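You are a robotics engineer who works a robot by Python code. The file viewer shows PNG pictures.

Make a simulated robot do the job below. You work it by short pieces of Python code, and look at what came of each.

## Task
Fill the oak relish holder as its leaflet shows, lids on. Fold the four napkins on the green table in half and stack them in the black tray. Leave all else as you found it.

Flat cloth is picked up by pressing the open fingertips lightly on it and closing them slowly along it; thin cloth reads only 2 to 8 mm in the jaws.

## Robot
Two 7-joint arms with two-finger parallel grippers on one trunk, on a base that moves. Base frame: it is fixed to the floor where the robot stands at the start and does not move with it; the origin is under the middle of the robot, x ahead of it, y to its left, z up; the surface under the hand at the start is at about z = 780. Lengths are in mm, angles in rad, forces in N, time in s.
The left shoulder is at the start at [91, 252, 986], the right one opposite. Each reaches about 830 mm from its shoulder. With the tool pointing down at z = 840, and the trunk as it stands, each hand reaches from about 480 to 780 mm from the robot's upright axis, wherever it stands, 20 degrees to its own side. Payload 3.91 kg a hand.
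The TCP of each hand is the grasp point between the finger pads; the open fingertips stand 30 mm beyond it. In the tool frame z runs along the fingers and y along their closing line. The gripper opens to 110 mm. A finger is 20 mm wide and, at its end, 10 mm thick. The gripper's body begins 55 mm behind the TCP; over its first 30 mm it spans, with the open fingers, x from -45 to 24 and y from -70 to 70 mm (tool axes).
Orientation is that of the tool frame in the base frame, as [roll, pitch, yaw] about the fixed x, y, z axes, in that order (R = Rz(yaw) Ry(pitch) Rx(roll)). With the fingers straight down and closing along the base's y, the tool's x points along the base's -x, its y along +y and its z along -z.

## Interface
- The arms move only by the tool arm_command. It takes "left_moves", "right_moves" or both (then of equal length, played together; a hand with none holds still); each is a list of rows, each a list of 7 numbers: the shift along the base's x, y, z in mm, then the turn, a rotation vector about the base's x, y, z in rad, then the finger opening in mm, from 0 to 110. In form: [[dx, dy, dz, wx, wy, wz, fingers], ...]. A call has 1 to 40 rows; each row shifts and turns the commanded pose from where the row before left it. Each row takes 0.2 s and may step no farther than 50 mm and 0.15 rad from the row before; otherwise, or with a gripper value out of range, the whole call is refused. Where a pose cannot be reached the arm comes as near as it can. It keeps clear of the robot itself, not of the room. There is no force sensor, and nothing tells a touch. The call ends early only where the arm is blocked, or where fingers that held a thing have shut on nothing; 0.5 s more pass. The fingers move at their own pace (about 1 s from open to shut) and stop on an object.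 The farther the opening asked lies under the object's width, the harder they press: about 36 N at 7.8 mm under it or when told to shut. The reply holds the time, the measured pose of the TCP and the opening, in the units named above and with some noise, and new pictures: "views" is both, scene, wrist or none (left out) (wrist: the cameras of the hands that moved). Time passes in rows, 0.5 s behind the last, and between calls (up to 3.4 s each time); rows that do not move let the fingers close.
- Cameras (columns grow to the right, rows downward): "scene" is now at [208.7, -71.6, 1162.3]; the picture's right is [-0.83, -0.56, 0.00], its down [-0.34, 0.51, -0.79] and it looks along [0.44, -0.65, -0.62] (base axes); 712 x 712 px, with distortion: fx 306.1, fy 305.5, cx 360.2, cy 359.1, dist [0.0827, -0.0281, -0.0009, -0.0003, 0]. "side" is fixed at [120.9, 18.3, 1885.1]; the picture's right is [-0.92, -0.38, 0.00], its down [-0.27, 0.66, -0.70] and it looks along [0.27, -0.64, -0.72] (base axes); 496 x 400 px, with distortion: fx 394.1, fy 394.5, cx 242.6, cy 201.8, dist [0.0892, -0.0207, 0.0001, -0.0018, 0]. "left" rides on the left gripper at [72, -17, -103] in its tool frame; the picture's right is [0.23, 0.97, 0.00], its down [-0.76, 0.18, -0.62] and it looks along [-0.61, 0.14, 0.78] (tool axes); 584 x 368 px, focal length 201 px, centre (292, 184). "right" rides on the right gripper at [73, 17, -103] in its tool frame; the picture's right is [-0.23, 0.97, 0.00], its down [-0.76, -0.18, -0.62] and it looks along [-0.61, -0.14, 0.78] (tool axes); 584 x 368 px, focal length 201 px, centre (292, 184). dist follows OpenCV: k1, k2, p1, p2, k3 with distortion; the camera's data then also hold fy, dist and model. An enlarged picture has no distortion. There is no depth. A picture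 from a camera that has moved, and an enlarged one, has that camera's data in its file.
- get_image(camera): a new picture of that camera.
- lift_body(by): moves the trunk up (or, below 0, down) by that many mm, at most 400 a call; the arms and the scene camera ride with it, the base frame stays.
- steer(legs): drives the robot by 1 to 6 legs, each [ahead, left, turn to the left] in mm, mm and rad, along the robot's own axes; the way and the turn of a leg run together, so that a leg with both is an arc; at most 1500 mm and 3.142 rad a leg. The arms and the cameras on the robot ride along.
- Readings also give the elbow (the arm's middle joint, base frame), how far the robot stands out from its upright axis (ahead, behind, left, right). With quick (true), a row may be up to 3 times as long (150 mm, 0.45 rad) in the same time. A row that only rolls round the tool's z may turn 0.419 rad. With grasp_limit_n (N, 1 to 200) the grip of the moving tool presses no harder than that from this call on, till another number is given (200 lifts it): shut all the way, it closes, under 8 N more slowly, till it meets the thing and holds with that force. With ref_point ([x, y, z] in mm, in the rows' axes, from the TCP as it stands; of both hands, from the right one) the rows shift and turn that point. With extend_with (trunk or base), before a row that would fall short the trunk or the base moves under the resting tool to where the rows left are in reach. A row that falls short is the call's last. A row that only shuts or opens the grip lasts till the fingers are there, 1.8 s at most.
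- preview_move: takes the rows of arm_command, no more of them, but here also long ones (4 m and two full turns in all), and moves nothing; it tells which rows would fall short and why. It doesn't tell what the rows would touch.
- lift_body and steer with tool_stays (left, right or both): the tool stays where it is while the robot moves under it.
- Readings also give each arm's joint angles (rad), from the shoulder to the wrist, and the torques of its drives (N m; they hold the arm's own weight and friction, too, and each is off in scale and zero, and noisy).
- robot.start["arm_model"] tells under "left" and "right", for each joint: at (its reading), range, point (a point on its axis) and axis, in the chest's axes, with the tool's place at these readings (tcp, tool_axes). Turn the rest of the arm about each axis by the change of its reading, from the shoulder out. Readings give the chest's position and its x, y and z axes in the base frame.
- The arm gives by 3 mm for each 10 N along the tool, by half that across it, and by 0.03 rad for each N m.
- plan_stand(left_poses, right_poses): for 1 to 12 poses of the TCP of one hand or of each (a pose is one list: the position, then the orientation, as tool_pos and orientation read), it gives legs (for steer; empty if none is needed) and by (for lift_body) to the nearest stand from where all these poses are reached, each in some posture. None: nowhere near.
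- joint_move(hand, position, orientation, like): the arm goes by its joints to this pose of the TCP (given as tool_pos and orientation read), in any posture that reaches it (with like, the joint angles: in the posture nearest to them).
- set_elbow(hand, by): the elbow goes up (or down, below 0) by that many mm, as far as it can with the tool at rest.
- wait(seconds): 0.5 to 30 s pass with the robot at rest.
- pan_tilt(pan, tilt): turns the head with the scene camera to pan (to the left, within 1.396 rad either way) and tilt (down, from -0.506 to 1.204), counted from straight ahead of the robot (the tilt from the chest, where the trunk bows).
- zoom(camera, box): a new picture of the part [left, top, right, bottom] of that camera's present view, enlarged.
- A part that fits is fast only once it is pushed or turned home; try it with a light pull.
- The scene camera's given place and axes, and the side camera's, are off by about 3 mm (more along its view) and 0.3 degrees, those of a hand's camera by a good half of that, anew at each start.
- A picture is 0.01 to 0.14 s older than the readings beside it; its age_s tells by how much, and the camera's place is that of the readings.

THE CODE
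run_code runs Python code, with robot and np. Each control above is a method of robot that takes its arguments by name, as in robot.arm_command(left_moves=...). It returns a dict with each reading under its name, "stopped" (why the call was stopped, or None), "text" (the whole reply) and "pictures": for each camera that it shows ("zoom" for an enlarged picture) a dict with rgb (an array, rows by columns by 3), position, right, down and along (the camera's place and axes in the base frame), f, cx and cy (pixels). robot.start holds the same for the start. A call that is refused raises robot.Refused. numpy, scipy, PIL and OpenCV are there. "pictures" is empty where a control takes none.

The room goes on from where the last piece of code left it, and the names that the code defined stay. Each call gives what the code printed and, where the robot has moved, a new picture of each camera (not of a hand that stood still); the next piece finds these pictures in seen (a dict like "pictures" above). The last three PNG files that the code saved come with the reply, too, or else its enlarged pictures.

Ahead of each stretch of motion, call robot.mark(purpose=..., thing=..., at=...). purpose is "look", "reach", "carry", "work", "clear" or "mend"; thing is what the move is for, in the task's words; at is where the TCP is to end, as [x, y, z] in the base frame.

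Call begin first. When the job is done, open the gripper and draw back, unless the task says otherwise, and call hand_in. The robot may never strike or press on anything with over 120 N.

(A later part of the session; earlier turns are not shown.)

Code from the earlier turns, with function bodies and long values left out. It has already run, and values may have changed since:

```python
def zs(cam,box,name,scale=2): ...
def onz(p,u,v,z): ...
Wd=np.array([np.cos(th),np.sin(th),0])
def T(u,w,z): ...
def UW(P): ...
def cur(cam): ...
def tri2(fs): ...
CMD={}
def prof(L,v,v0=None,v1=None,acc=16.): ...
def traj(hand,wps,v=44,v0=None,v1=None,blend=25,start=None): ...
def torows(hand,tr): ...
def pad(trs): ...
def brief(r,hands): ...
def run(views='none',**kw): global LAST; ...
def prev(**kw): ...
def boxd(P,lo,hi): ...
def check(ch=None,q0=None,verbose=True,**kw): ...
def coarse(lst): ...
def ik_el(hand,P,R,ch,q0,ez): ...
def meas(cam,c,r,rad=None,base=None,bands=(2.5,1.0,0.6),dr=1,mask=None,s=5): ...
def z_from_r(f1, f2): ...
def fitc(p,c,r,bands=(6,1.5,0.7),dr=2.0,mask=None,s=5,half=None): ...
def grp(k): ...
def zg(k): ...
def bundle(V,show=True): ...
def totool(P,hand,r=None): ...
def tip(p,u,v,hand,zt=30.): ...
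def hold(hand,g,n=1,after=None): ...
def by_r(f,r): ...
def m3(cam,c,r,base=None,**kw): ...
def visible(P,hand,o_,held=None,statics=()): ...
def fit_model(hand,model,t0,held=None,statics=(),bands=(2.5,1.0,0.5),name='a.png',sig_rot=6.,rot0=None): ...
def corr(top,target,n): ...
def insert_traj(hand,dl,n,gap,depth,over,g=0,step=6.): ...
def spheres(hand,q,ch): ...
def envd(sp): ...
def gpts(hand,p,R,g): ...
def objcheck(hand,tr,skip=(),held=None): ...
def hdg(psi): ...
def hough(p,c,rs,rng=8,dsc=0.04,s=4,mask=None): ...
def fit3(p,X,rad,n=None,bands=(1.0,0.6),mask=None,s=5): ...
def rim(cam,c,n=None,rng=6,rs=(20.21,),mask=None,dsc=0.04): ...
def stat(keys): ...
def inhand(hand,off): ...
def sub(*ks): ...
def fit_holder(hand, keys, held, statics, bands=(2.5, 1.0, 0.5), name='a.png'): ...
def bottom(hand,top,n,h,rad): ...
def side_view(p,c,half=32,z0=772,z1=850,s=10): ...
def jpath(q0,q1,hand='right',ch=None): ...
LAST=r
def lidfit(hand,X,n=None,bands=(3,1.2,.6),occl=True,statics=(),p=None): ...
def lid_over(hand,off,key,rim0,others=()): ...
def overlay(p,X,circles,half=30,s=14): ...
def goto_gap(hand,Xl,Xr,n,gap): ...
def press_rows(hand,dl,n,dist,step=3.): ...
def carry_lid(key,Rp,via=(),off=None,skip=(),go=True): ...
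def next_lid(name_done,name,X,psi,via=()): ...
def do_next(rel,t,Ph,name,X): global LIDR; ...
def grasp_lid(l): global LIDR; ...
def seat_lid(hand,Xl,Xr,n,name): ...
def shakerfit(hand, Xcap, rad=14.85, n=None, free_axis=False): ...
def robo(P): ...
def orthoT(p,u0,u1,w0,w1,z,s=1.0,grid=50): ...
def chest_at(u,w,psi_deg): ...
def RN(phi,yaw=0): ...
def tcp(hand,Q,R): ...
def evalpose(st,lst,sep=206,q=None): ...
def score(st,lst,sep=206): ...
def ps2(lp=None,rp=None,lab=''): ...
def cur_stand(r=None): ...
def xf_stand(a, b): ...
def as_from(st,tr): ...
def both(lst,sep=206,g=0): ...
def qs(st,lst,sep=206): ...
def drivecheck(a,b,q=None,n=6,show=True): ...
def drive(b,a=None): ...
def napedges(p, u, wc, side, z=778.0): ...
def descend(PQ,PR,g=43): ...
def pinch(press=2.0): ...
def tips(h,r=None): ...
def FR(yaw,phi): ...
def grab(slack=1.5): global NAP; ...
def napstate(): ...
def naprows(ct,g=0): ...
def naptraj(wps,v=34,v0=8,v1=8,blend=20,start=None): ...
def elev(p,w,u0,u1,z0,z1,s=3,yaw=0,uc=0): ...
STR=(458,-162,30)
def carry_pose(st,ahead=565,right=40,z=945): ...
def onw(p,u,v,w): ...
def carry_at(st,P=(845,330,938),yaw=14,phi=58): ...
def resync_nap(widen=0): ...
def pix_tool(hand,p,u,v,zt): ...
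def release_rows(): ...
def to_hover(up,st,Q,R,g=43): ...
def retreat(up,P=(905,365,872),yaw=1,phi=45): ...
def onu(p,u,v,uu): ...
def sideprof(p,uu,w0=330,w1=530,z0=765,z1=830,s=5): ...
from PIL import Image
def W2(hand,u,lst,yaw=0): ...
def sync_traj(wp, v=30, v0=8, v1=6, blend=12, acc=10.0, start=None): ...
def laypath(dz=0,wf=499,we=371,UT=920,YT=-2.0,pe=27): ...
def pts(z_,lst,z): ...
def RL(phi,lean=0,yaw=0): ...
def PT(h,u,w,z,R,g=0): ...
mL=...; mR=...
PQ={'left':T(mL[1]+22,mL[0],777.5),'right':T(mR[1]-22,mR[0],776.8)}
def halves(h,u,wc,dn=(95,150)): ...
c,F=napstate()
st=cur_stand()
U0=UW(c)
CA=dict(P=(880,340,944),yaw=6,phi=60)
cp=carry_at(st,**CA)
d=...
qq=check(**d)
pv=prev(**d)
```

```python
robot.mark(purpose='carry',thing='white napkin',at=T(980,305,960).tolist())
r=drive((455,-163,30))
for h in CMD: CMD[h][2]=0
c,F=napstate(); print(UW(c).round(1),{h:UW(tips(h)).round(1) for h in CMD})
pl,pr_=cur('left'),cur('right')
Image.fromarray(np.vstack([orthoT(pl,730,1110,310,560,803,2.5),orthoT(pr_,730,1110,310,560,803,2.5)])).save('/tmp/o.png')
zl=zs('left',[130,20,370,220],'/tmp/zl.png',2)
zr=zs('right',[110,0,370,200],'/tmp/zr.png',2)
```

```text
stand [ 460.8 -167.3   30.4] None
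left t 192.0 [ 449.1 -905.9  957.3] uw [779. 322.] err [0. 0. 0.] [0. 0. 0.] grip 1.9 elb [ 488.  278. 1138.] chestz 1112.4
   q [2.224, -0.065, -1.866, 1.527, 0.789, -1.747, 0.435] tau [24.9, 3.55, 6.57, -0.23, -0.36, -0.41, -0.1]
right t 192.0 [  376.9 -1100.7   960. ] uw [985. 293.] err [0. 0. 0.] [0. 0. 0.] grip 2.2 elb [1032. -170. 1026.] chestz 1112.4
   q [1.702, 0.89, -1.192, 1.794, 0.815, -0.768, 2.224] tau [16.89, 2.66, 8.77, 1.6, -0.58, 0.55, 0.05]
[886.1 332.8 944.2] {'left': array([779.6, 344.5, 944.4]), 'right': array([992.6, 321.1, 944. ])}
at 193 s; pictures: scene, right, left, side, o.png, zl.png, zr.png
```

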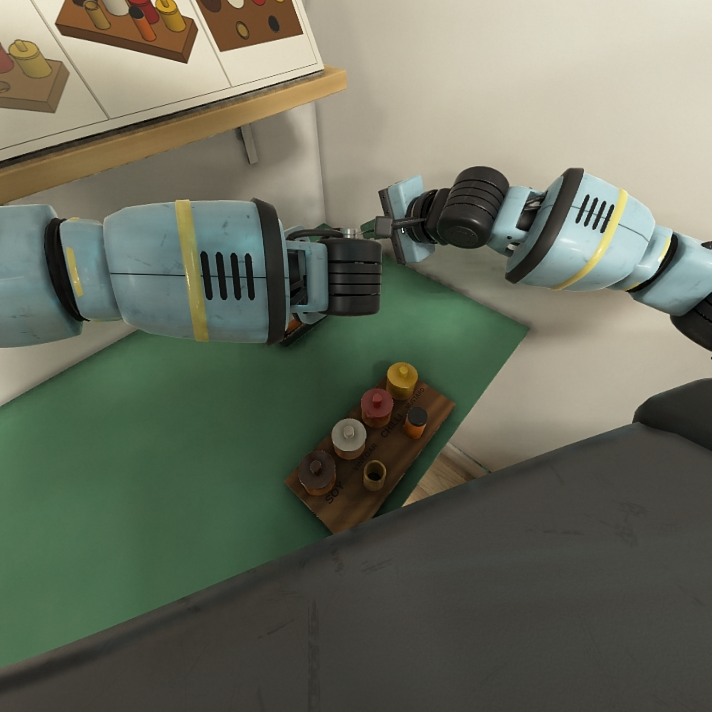

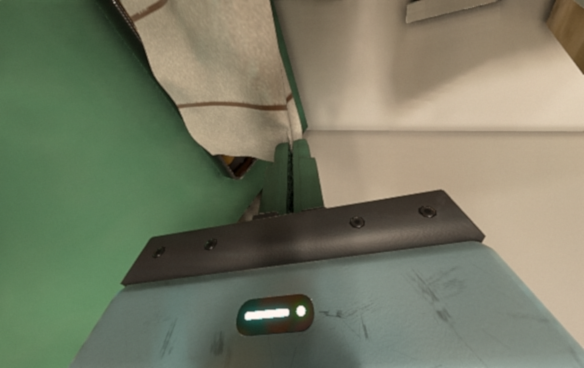

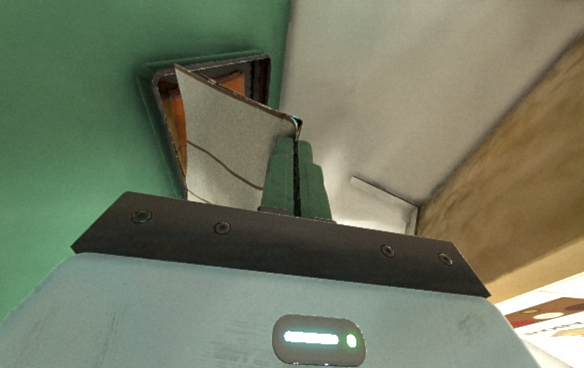

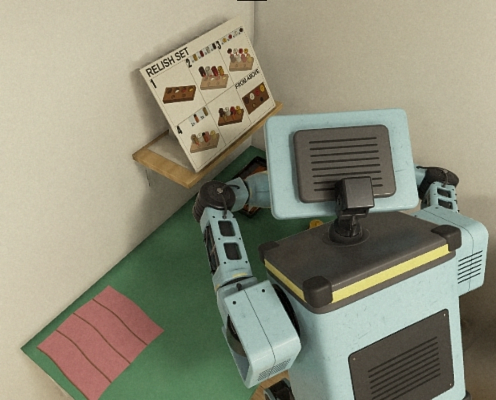

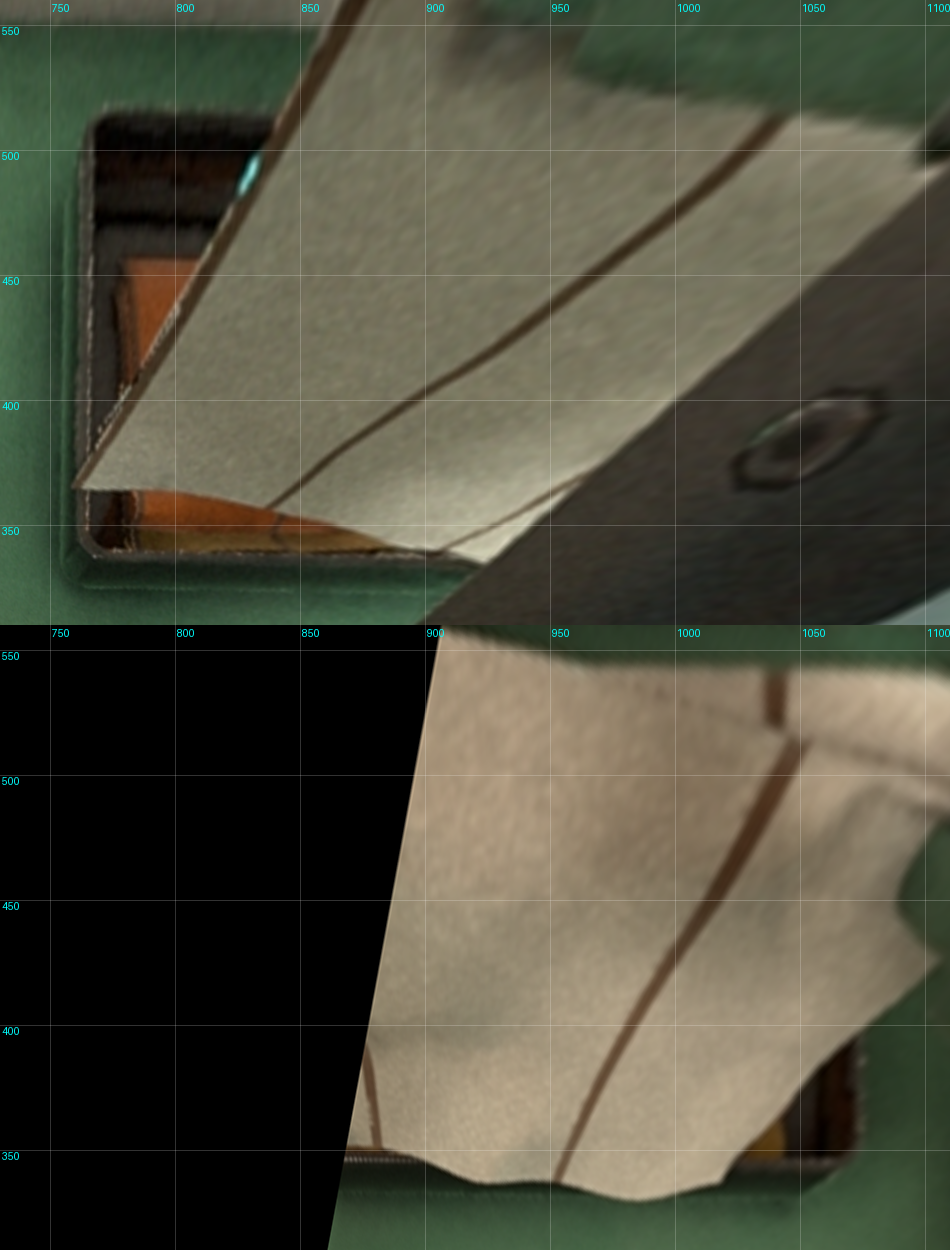

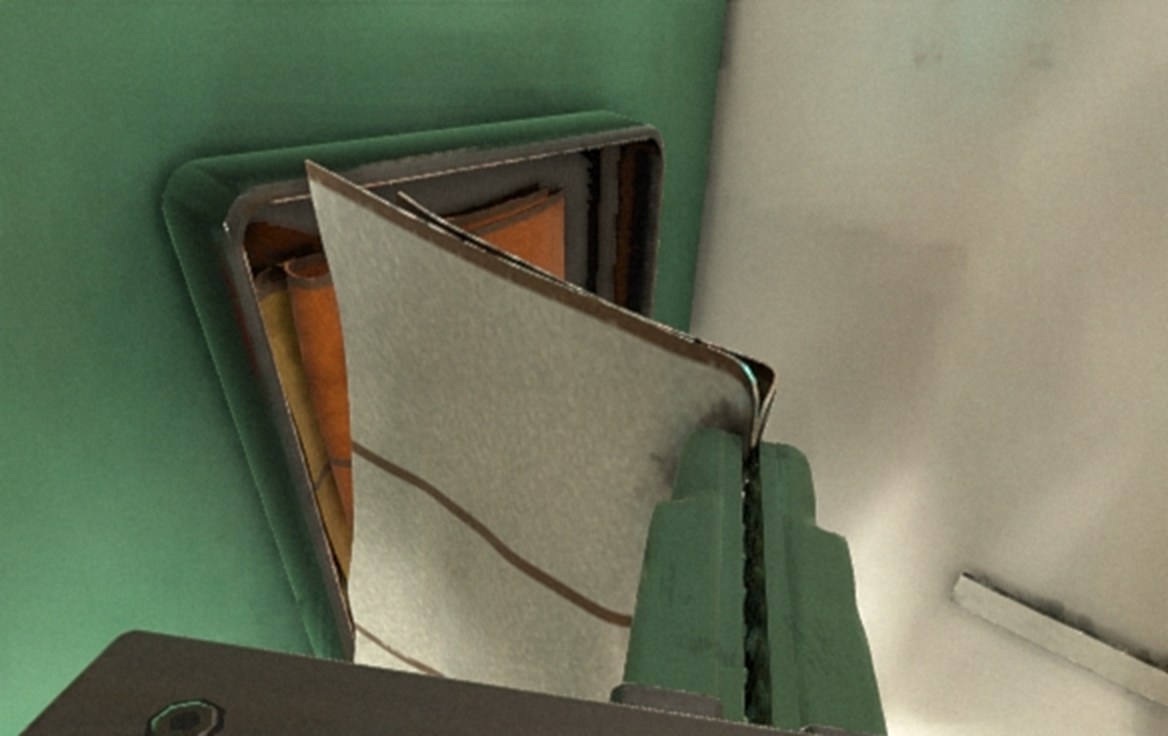

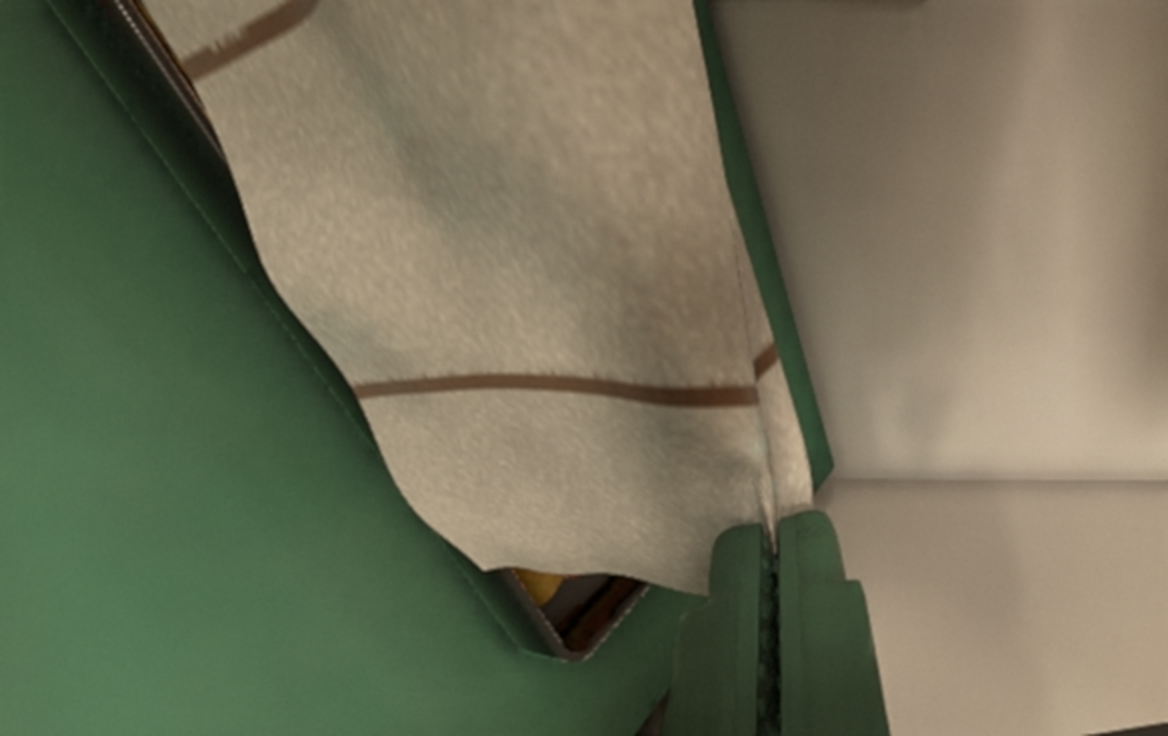

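```python
UT,YT=917,-2.0
lp=[(T(UT-4,435,944),-0.5,63),(T(UT,492,929),YT,64)]
lp2=[(T(UT,483,909),YT,62),(T(UT,460,885),YT,56),(T(UT,428,856),YT,48),(T(UT,394,828),YT,41),(T(UT,369,812),YT,37)]
d1=naptraj(lp,v=30,v0=8,v1=6,blend=25)
d2=naptraj(lp2,v=20,v0=7,v1=6,blend=12,start=(lp[1][0],FR(*lp[1][1:])))
d={h:d1[h]+d2[h] for h in d1}
check(**d); pv=prev(**d)
if 'every row' in pv['text']:
    robot.mark(purpose='carry',thing='white napkin',at=d['right'][-1][0].tolist())
    r=run(**d)
    zl=zs('left',[170,40,410,220],'/tmp/zl.png',2)
    zr=zs('right',[150,0,410,200],'/tmp/zr.png',2)
    print({h:UW(tips(h)).round(1) for h in CMD})
    Image.fromarray(np.hstack([orthoT(zl,750,900,330,530,790,3.5),orthoT(zr,930,1080,330,530,790,3.5)])).save('/tmp/o.png')
```

```text
clear {('left', 'shelf'): (39, 'fore', 0), ('left', 'leaf'): (51, 'upper', 0), ('left', 'table'): (49, 'body', 19), ('right', 'shelf'): (45, 'body', 5), ('right', 'rwall'): (40, 'fore', 0), ('right', 'table'): (54, 'body', 19), 'arms': (55, 'flange', 'cam', 0)} ikerr {'left': np.float64(0.0), 'right': np.float64(0.0)}
   left [ 1.86 -0.16 -1.6   1.    0.75 -1.58  0.18] elbow [ 511.  249. 1027.]
   right [ 1.77  0.56 -1.33  1.09  1.34 -0.87  1.53] elbow [ 989.  -67. 1016.]
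preview 20 rows: every row is in reach
left t 197.4 [ 469.4 -942.7  833.1] uw [811. 350.] err [0.33 1.2  0.24] [ 0.  3. -4.] grip 1.9 elb [ 514.  252. 1055.] chestz 1112.0
   q [1.96, -0.169, -1.782, 1.005, 0.939, -1.494, 0.253] tau [27.44, 1.63, 5.54, 0.48, -0.16, -0.28, -0.11]
right t 197.4 [  428.5 -1146.9   837.9] uw [1019.  353.] err [0.89 1.27 0.03] [ 2. -3.  0.] grip 1.9 elb [ 989.  -66. 1021.] chestz 1112.0
   q [1.791, 0.562, -1.368, 1.093, 1.375, -0.85, 1.527] tau [20.98, 2.13, 7.05, 1.52, -0.23, 0.72, 0.01]
{'left': array([808.4, 365.1, 812.4]), 'right': array([1022.9,  373.6,  811.8])}
at 197 s; pictures: scene, right, left, side, zl.png, zr.png, o.png
```

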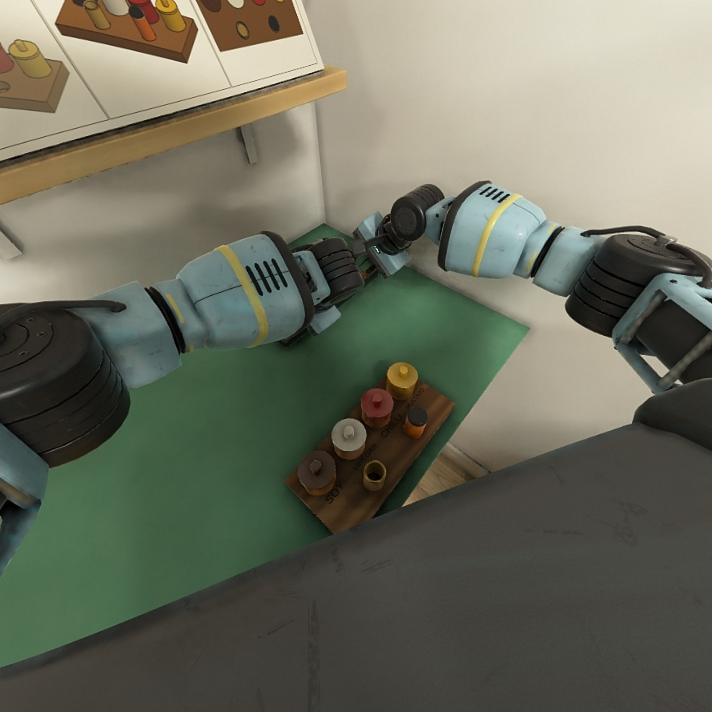

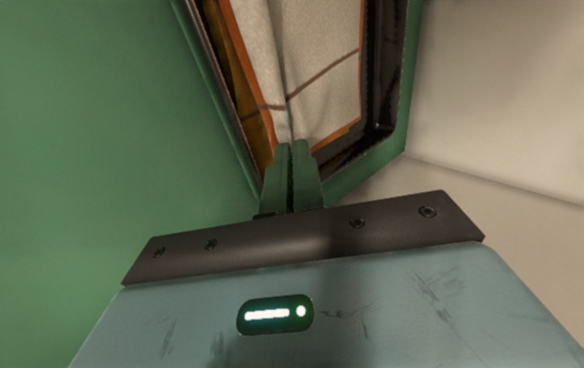

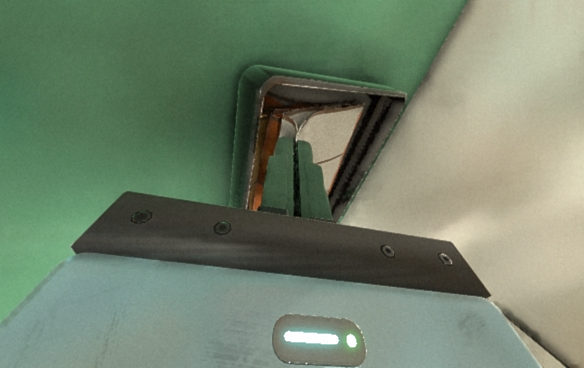

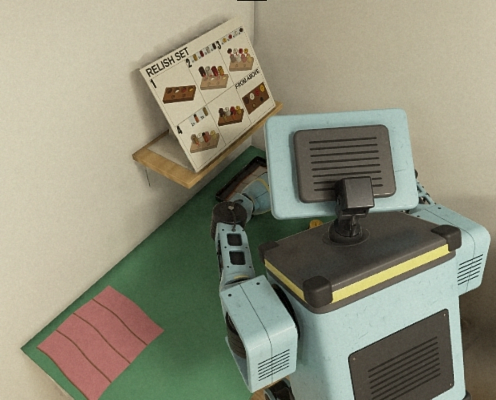

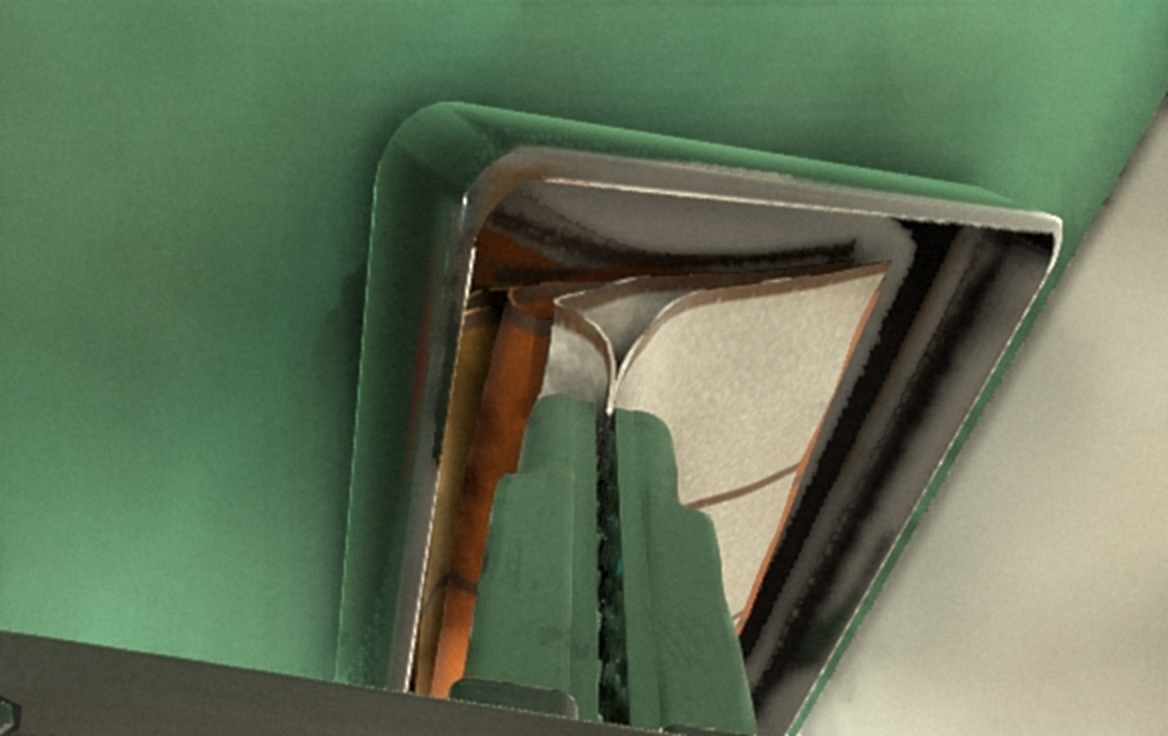

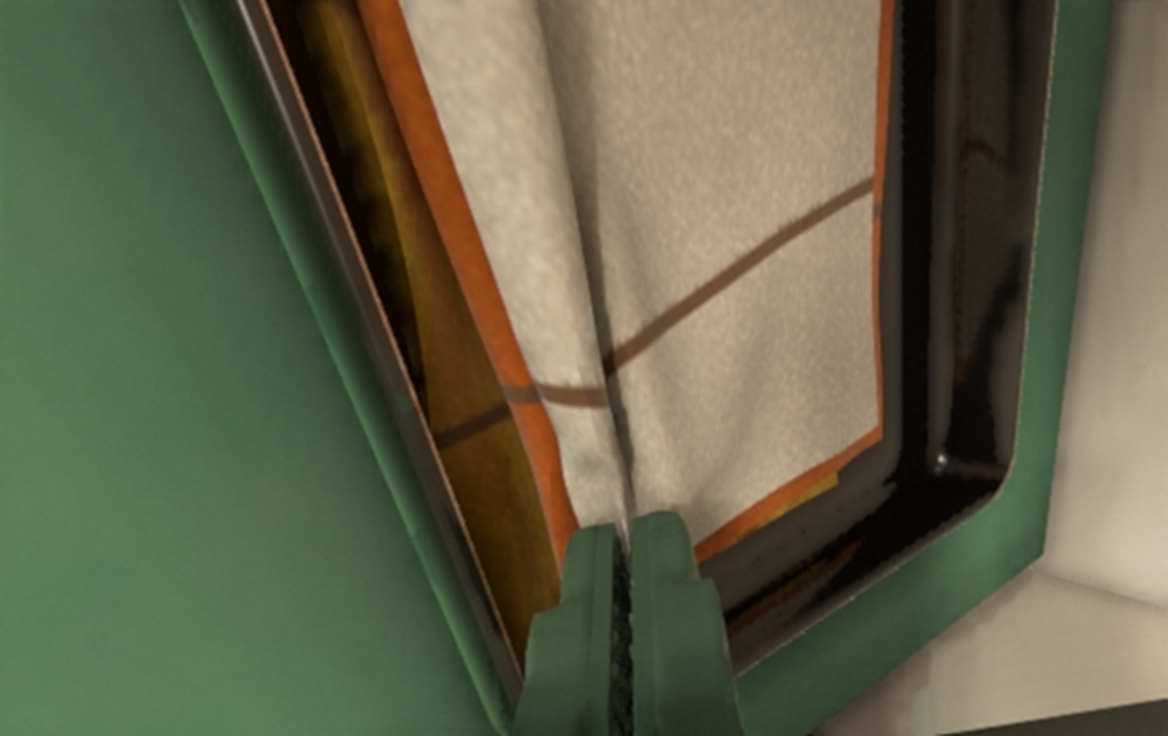

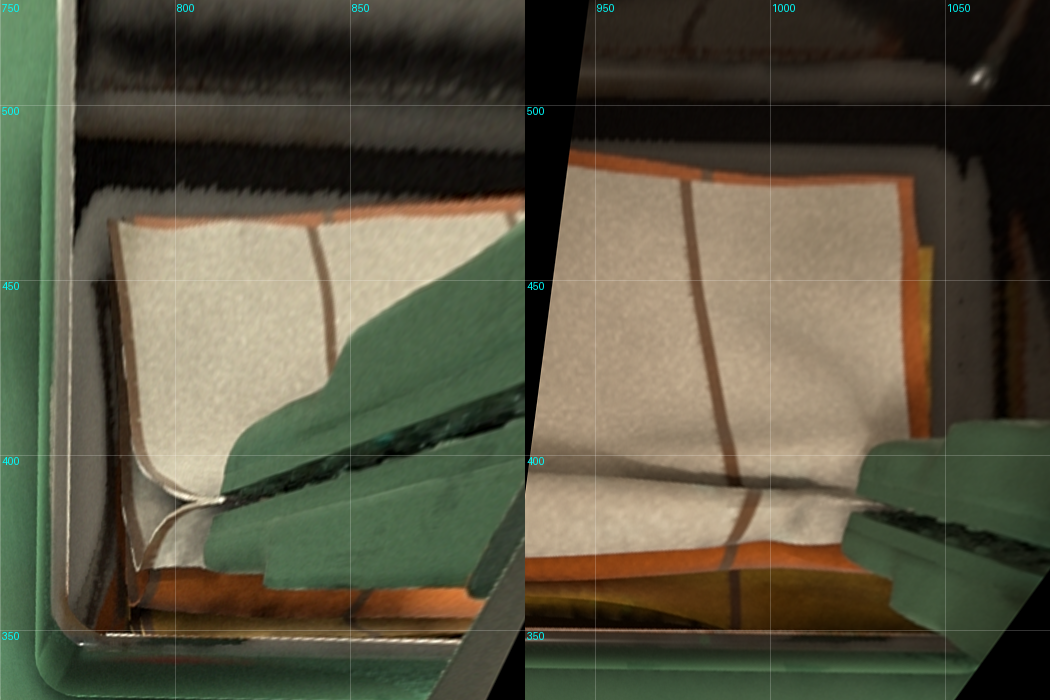

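```python
c,F=napstate()
pull=naprows([(c-3*Wd-[0,0,.5],FR(YT,38),0),(c-6*Wd-[0,0,1],FR(YT,40),0),(c-7*Wd-[0,0,1],FR(YT,41),0)])
c2=c-7*Wd-[0,0,1]; F=FR(YT,41)
rel=naprows([(c2+[0,0,2.5],F,0)],g=14)
up=naprows([(c2-5*Wd+[0,0,9],F,0),(c2-10*Wd+[0,0,19],F,0),(c2-10*Wd+[0,0,32],FR(YT,41),0),(c2-4*Wd+[0,0,42],FR(YT,41),0)],g=14)
robot.mark(purpose='work',thing='white napkin (lay its fold down)',at=pull['right'][-1][0].tolist())
r=run(**pull)
robot.mark(purpose='clear',thing='white napkin',at=up['right'][-1][0].tolist())
r=run(**{h:rel[h]+up[h] for h in up})
zl=zs('left',[170,40,410,220],'/tmp/zl.png',2)
zr=zs('right',[150,0,410,200],'/tmp/zr.png',2)
Image.fromarray(np.vstack([np.hstack([orthoT(zl,750,900,330,530,790,3.33),orthoT(zr,930,1080,330,530,790,3.33)])[:,:998],sideprof(zl,787)[:,:998]])).save('/tmp/o.png')
```

```text
left t 198.4 [ 461.4 -941.5  830.8] uw [812. 342.] err [0.56 0.67 0.09] [-4. -1.  3.] grip 1.9 elb [ 519.  247. 1053.] chestz 1112.0
   q [1.957, -0.19, -1.82, 1.031, 0.885, -1.524, 0.321] tau [26.63, 0.98, 5.36, 0.28, -0.32, -0.33, -0.03]
right t 198.4 [  420.1 -1144.8   835.6] uw [1019.  344.] err [1.06 1.58 0.21] [-6.  2.  2.] grip 1.9 elb [ 999.  -85. 1014.] chestz 1112.0
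   q [1.754, 0.621, -1.36, 1.185, 1.33, -0.773, 1.567] tau [20.84, 1.34, 7.58, 1.13, 0.0, 0.62, -0.03]
left t 199.8 [ 457.3 -939.7  873.1] uw [811. 337.] err [0.37 1.63 0.39] [-4. -1.  3.] grip 13.9 elb [ 515.  254. 1075.] chestz 1113.1
   q [2.019, -0.168, -1.766, 1.103, 0.913, -1.595, 0.307] tau [27.31, 1.07, 5.95, 0.23, -0.32, -0.11, -0.04]
right t 199.8 [  416.  -1144.3   878.5] uw [1019.  340.] err [0.87 1.23 1.11] [-6.  2.  2.] grip 13.9 elb [1007.  -91. 1035.] chestz 1113.1
   q [1.822, 0.658, -1.36, 1.251, 1.347, -0.84, 1.606] tau [20.32, 0.6, 8.03, 2.11, -0.11, 0.68, 0.06]
at 200 s; pictures: scene, right, left, side, zl.png, zr.png, o.png
```

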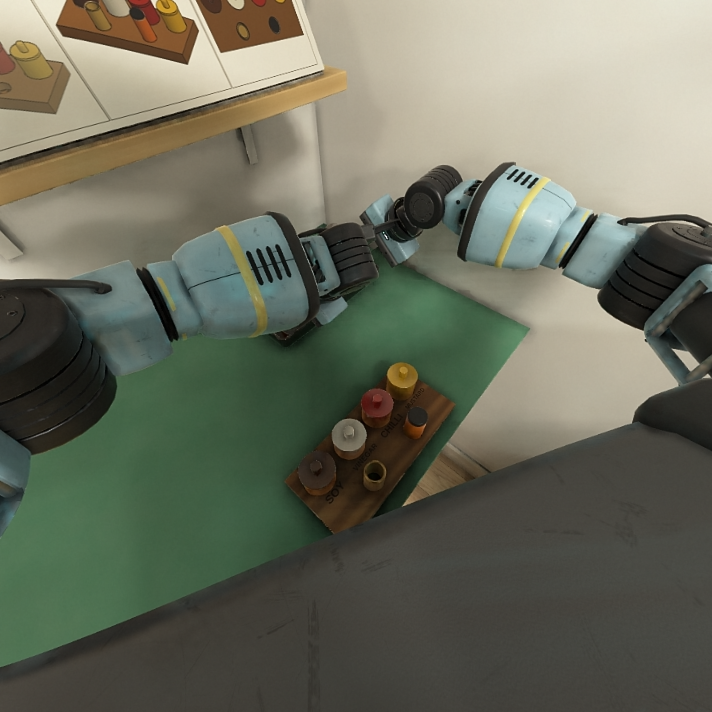

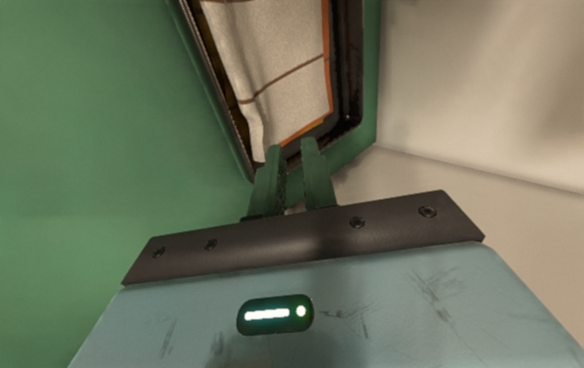

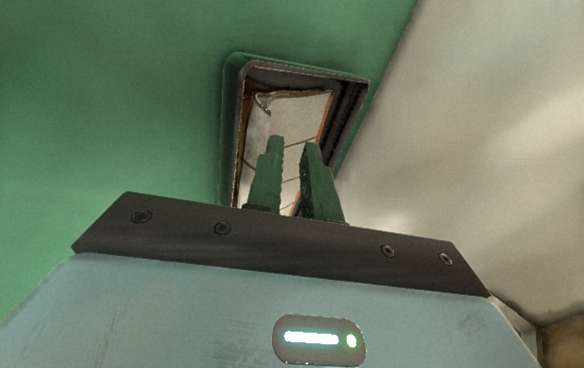

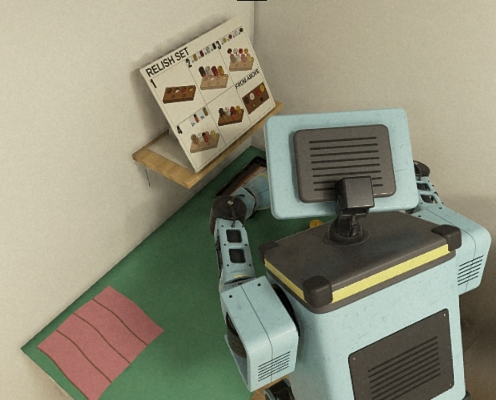

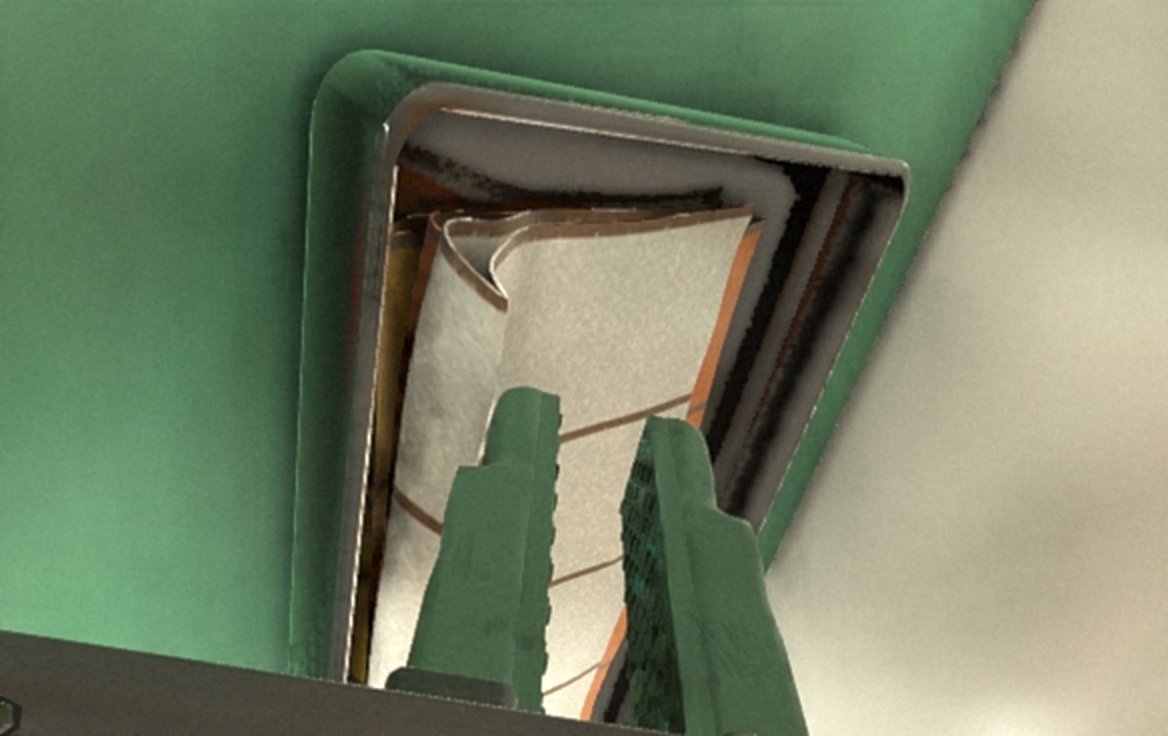

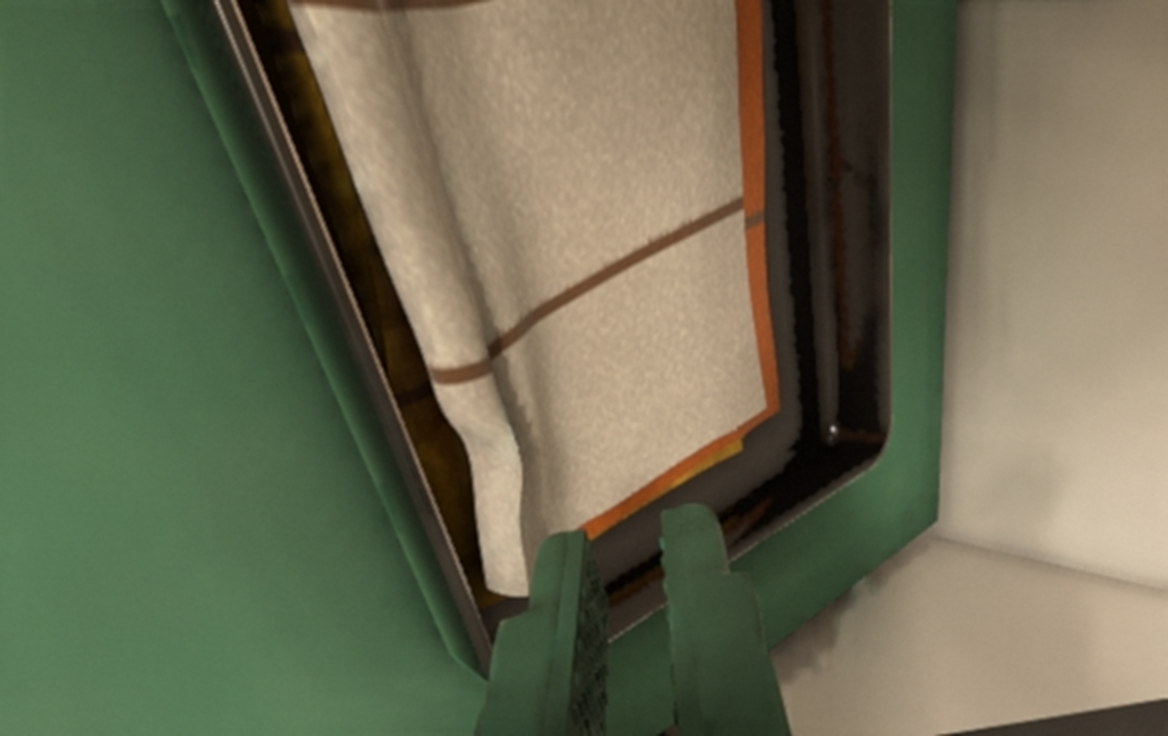

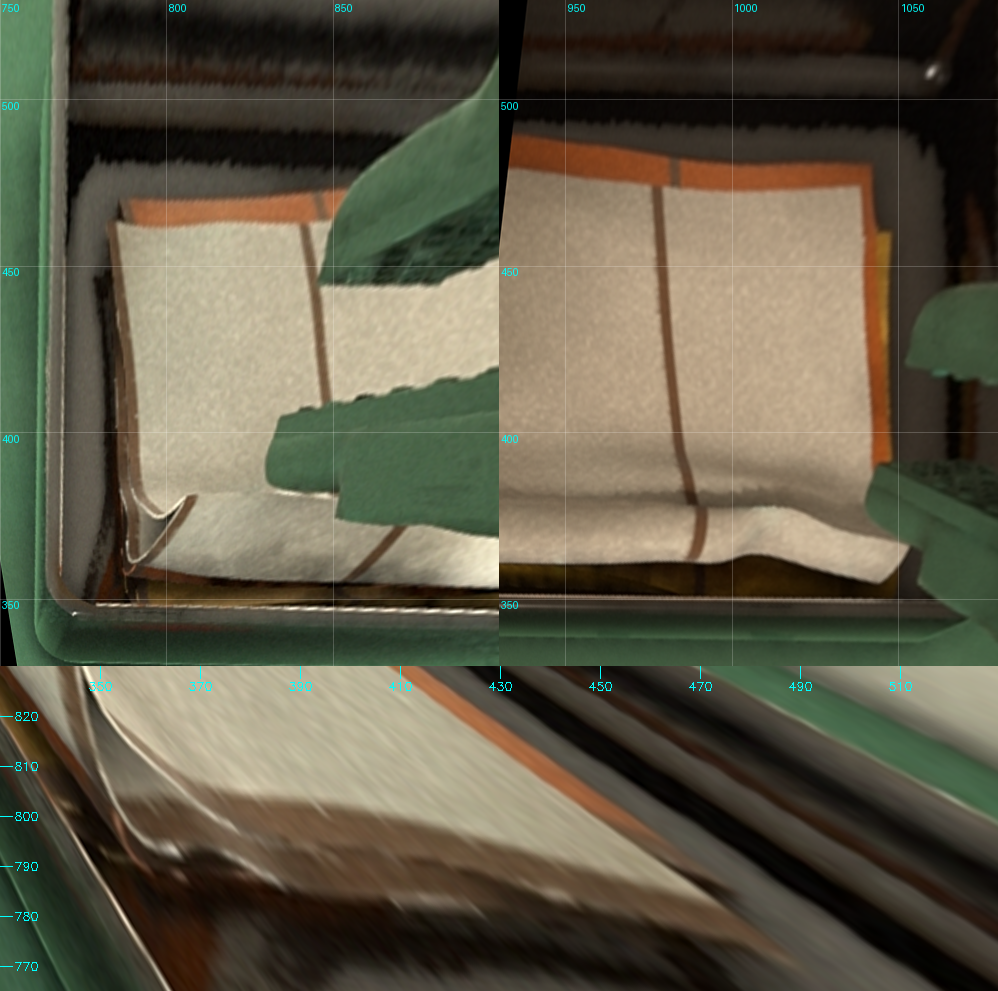

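```python
print(UW(zl['position']).round(),UW(zr['position']).round())
for uu in (785,787,790,793): print('L crest end',uu,UW(onu(zl,506/2,300/2,uu)).round(),'heel',UW(onu(zl,445/2,225/2,uu)).round())
for uu in (1040,1043,1046): print('R crest end',uu,UW(onu(zr,527/2,597/2,uu)).round(),'heel',UW(onu(zr,488/2,592/2,uu)).round())
for uu in (981,984,987): print('R stripe crest',uu,UW(onu(zr,489/2,366/2,uu)).round(),'heel',UW(onu(zr,433/2,375/2,uu)).round())
for z in (812,818,824): print(z,'R',[UW(onz(zr,x/2,y/2,z)).round()[:2].tolist() for x,y in((505,410),(520,460),(520,520),(527,597))],'L',[UW(onz(zl,x/2,y/2,z)).round()[:2].tolist() for x,y in((506,300),(500,390),(484,450))])
z2=zs('right',[225,100,305,180],'/tmp/zr.png',2)
z3=zs('left',[235,75,315,140],'/tmp/zl.png',2)
z4=zs('scene',[250,230,420,360],'/tmp/zs.png',2)
```

```text
[740. 256. 942.] [949. 285. 969.]
L crest end 785 [-510.  387.  839.] heel [-521.  385.  804.]
L crest end 787 [-514.  388.  834.] heel [-525.  386.  798.]
L crest end 790 [-520.  390.  827.] heel [-532.  387.  789.]
L crest end 793 [-527.  392.  821.] heel [-539.  389.  779.]
R crest end 1040 [-578.  633.  813.] heel [-574.  634.  801.]
R crest end 1043 [-581.  636.  808.] heel [-577.  637.  795.]
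R crest end 1046 [-584.  638.  803.] heel [-579.  639.  789.]
R stripe crest 981 [-566.  575.  833.] heel [-559.  577.  822.]
R stripe crest 984 [-573.  577.  820.] heel [-566.  579.  808.]
R stripe crest 987 [-580.  579.  807.] heel [-572.  580.  794.]
812 R [[996.0, 367.0], [1008.0, 366.0], [1021.0, 361.0], [1041.0, 356.0]] L [[797.0, 363.0], [817.0, 366.0], [832.0, 364.0]]
818 R [[994.0, 364.0], [1006.0, 363.0], [1018.0, 358.0], [1037.0, 353.0]] L [[794.0, 358.0], [813.0, 361.0], [827.0, 359.0]]
824 R [[992.0, 360.0], [1003.0, 360.0], [1016.0, 355.0], [1034.0, 350.0]] L [[791.0, 353.0], [810.0, 355.0], [823.0, 354.0]]
at 200 s; pictures: zr.png, zl.png, zs.png
```

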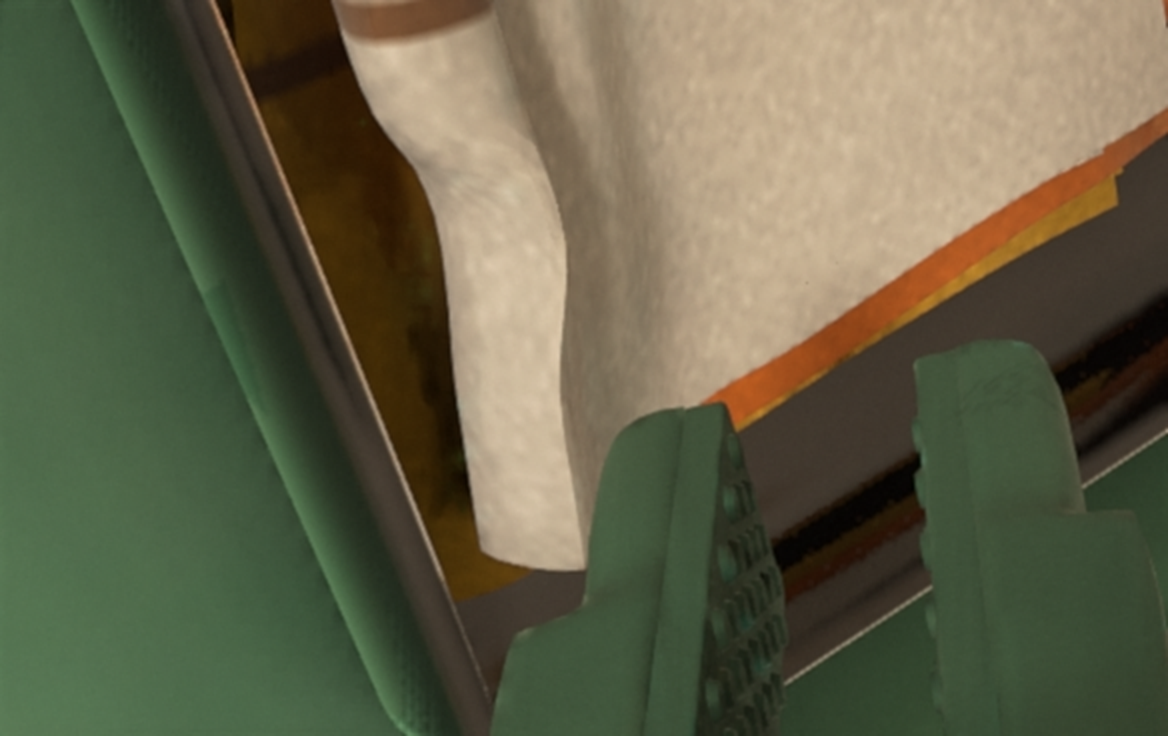

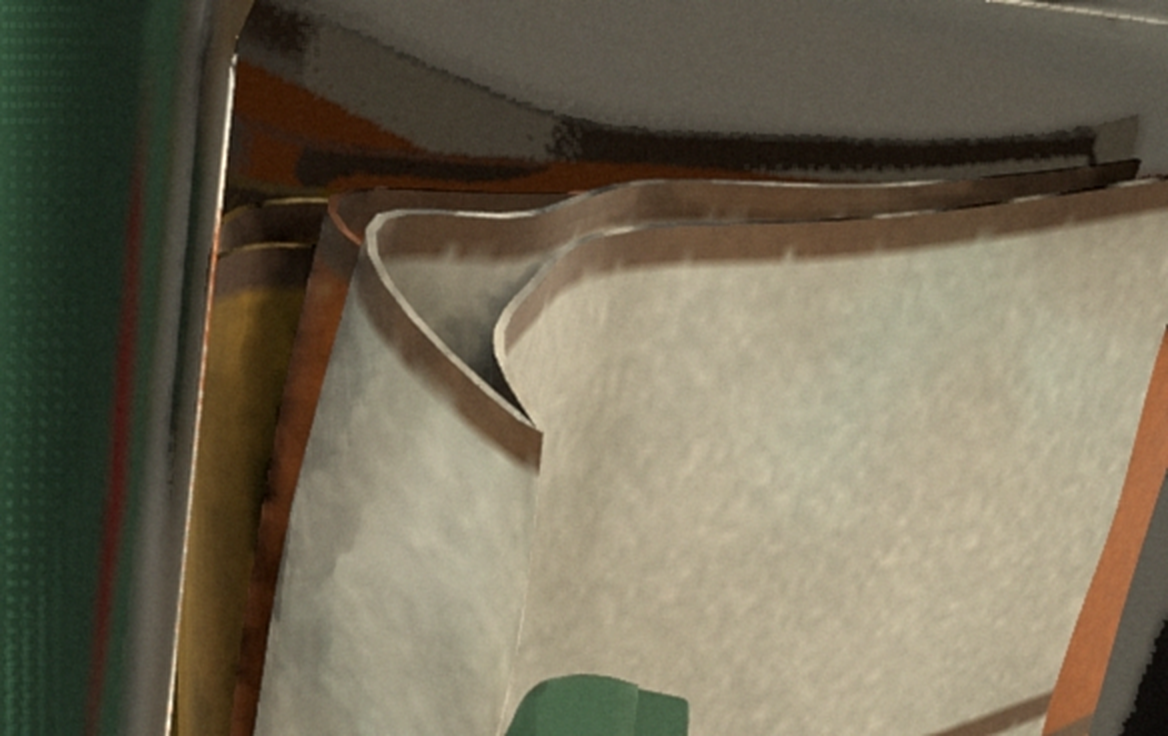

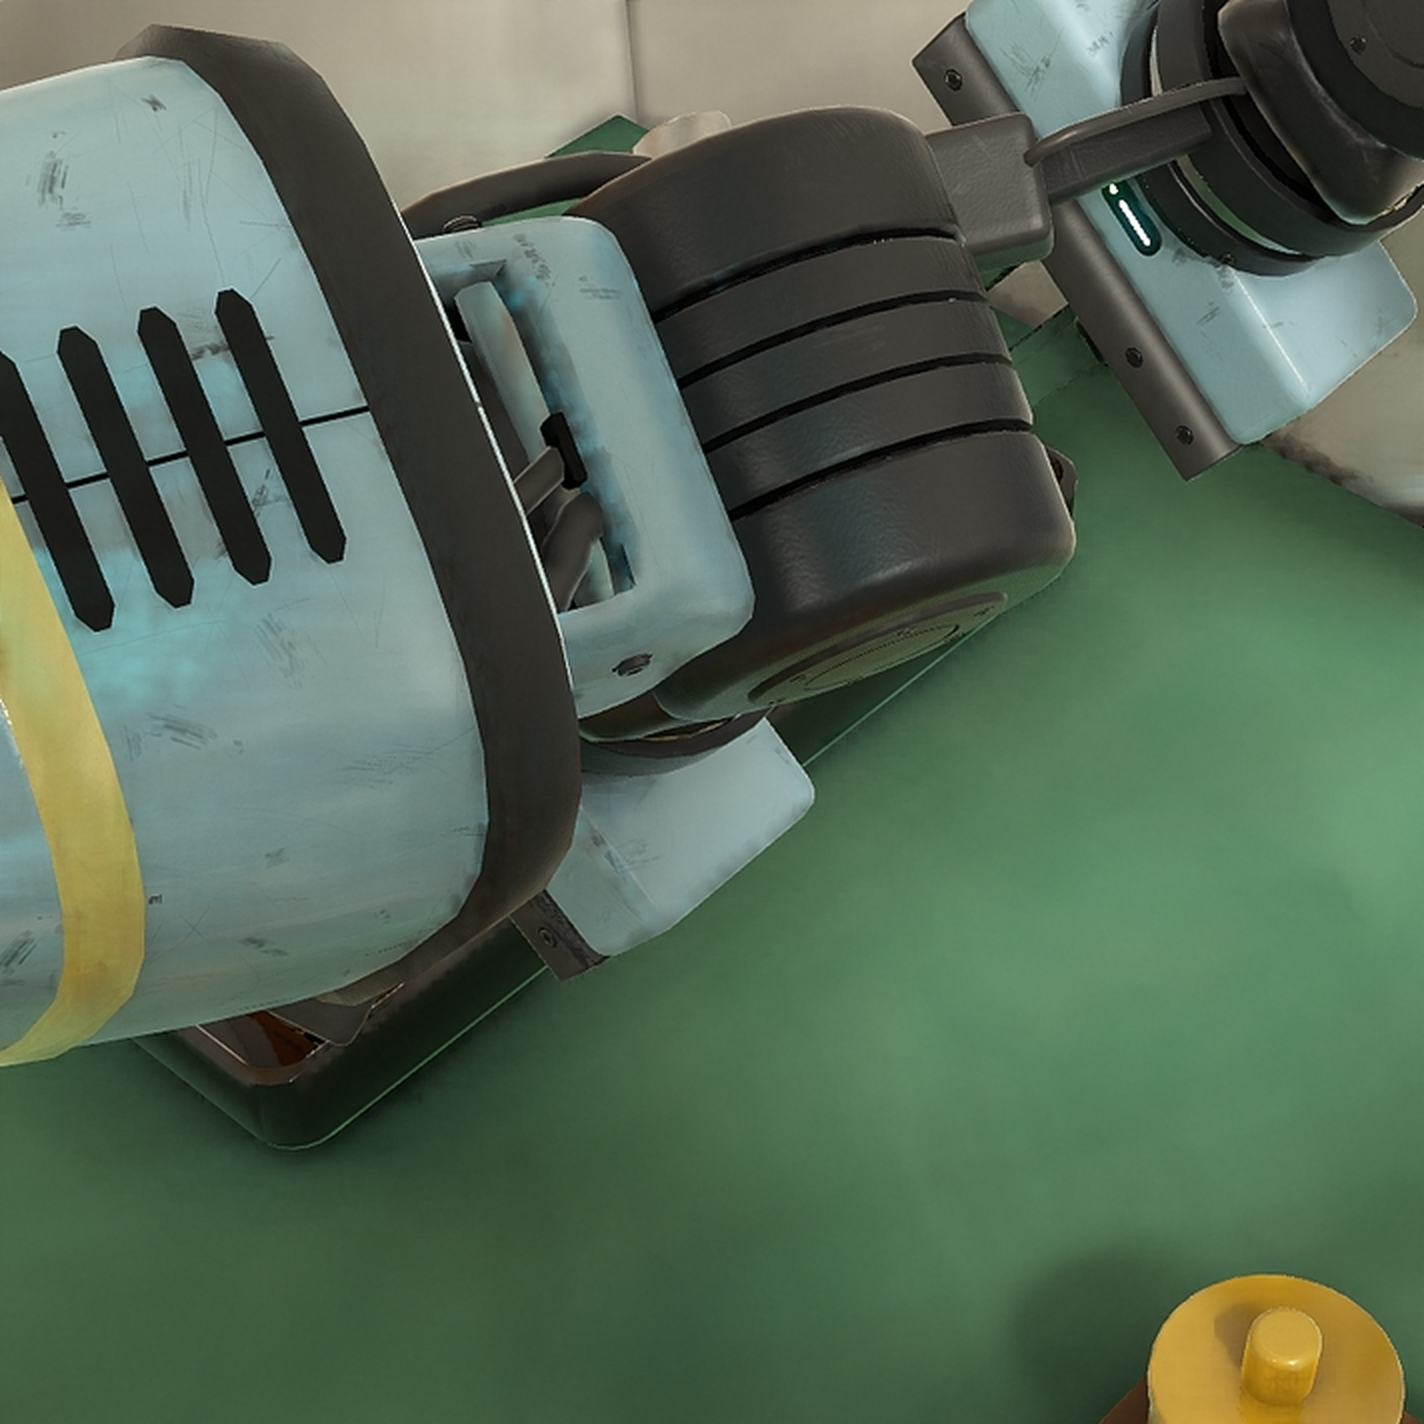

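```python
z3b=zs('left',[285,70,345,110],'/tmp/zl.png',2)
for uu in (786,789,792):
    f=lambda x,y:onu(z3,x/2,y/2,uu)[1:]
    bot=np.array([f(*p) for p in[(540,430),(450,350),(390,290),(370,240),(385,215)]]); top=np.array([f(*p) for p in[(540,430),(500,350),(510,305),(560,250)]])
    print(uu,'bottom',bot.round().tolist(),'top',top.round().tolist())
print('bottom corner',UW(onz(z3,1138/2,160/2,788)).round(),'top corner',UW(onz(zl,752/2,208/2,790)).round())
print('rim',UW(onz(z3,215/2,250/2,803)).round(),UW(onz(z3,170/2,250/2,803)).round())
print('heel by z',[UW(onz(z3,372/2,235/2,z)).round().tolist() for z in (796,800,804)],'orange fold',[UW(onz(z3,330/2,205/2,z)).round().tolist() for z in (791,794)])
```

```text
786 bottom [[343.0, 836.0], [345.0, 823.0], [348.0, 813.0], [352.0, 804.0], [357.0, 798.0]] top [[343.0, 836.0], [349.0, 824.0], [356.0, 816.0], [368.0, 805.0]]
789 bottom [[349.0, 829.0], [351.0, 816.0], [354.0, 805.0], [359.0, 795.0], [364.0, 789.0]] top [[349.0, 829.0], [355.0, 816.0], [362.0, 808.0], [375.0, 796.0]]
792 bottom [[355.0, 822.0], [357.0, 808.0], [360.0, 796.0], [365.0, 786.0], [370.0, 780.0]] top [[355.0, 822.0], [361.0, 808.0], [369.0, 799.0], [382.0, 787.0]]
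bottom corner [782. 452. 788.] top corner [783. 463. 790.]
rim [787. 341. 803.] [787. 337. 803.]
heel by z [[788.0, 358.0, 796.0], [787.0, 355.0, 800.0], [786.0, 352.0, 804.0]] orange fold [[788.0, 357.0, 791.0], [787.0, 355.0, 794.0]]
at 200 s; pictures: zl.png
```

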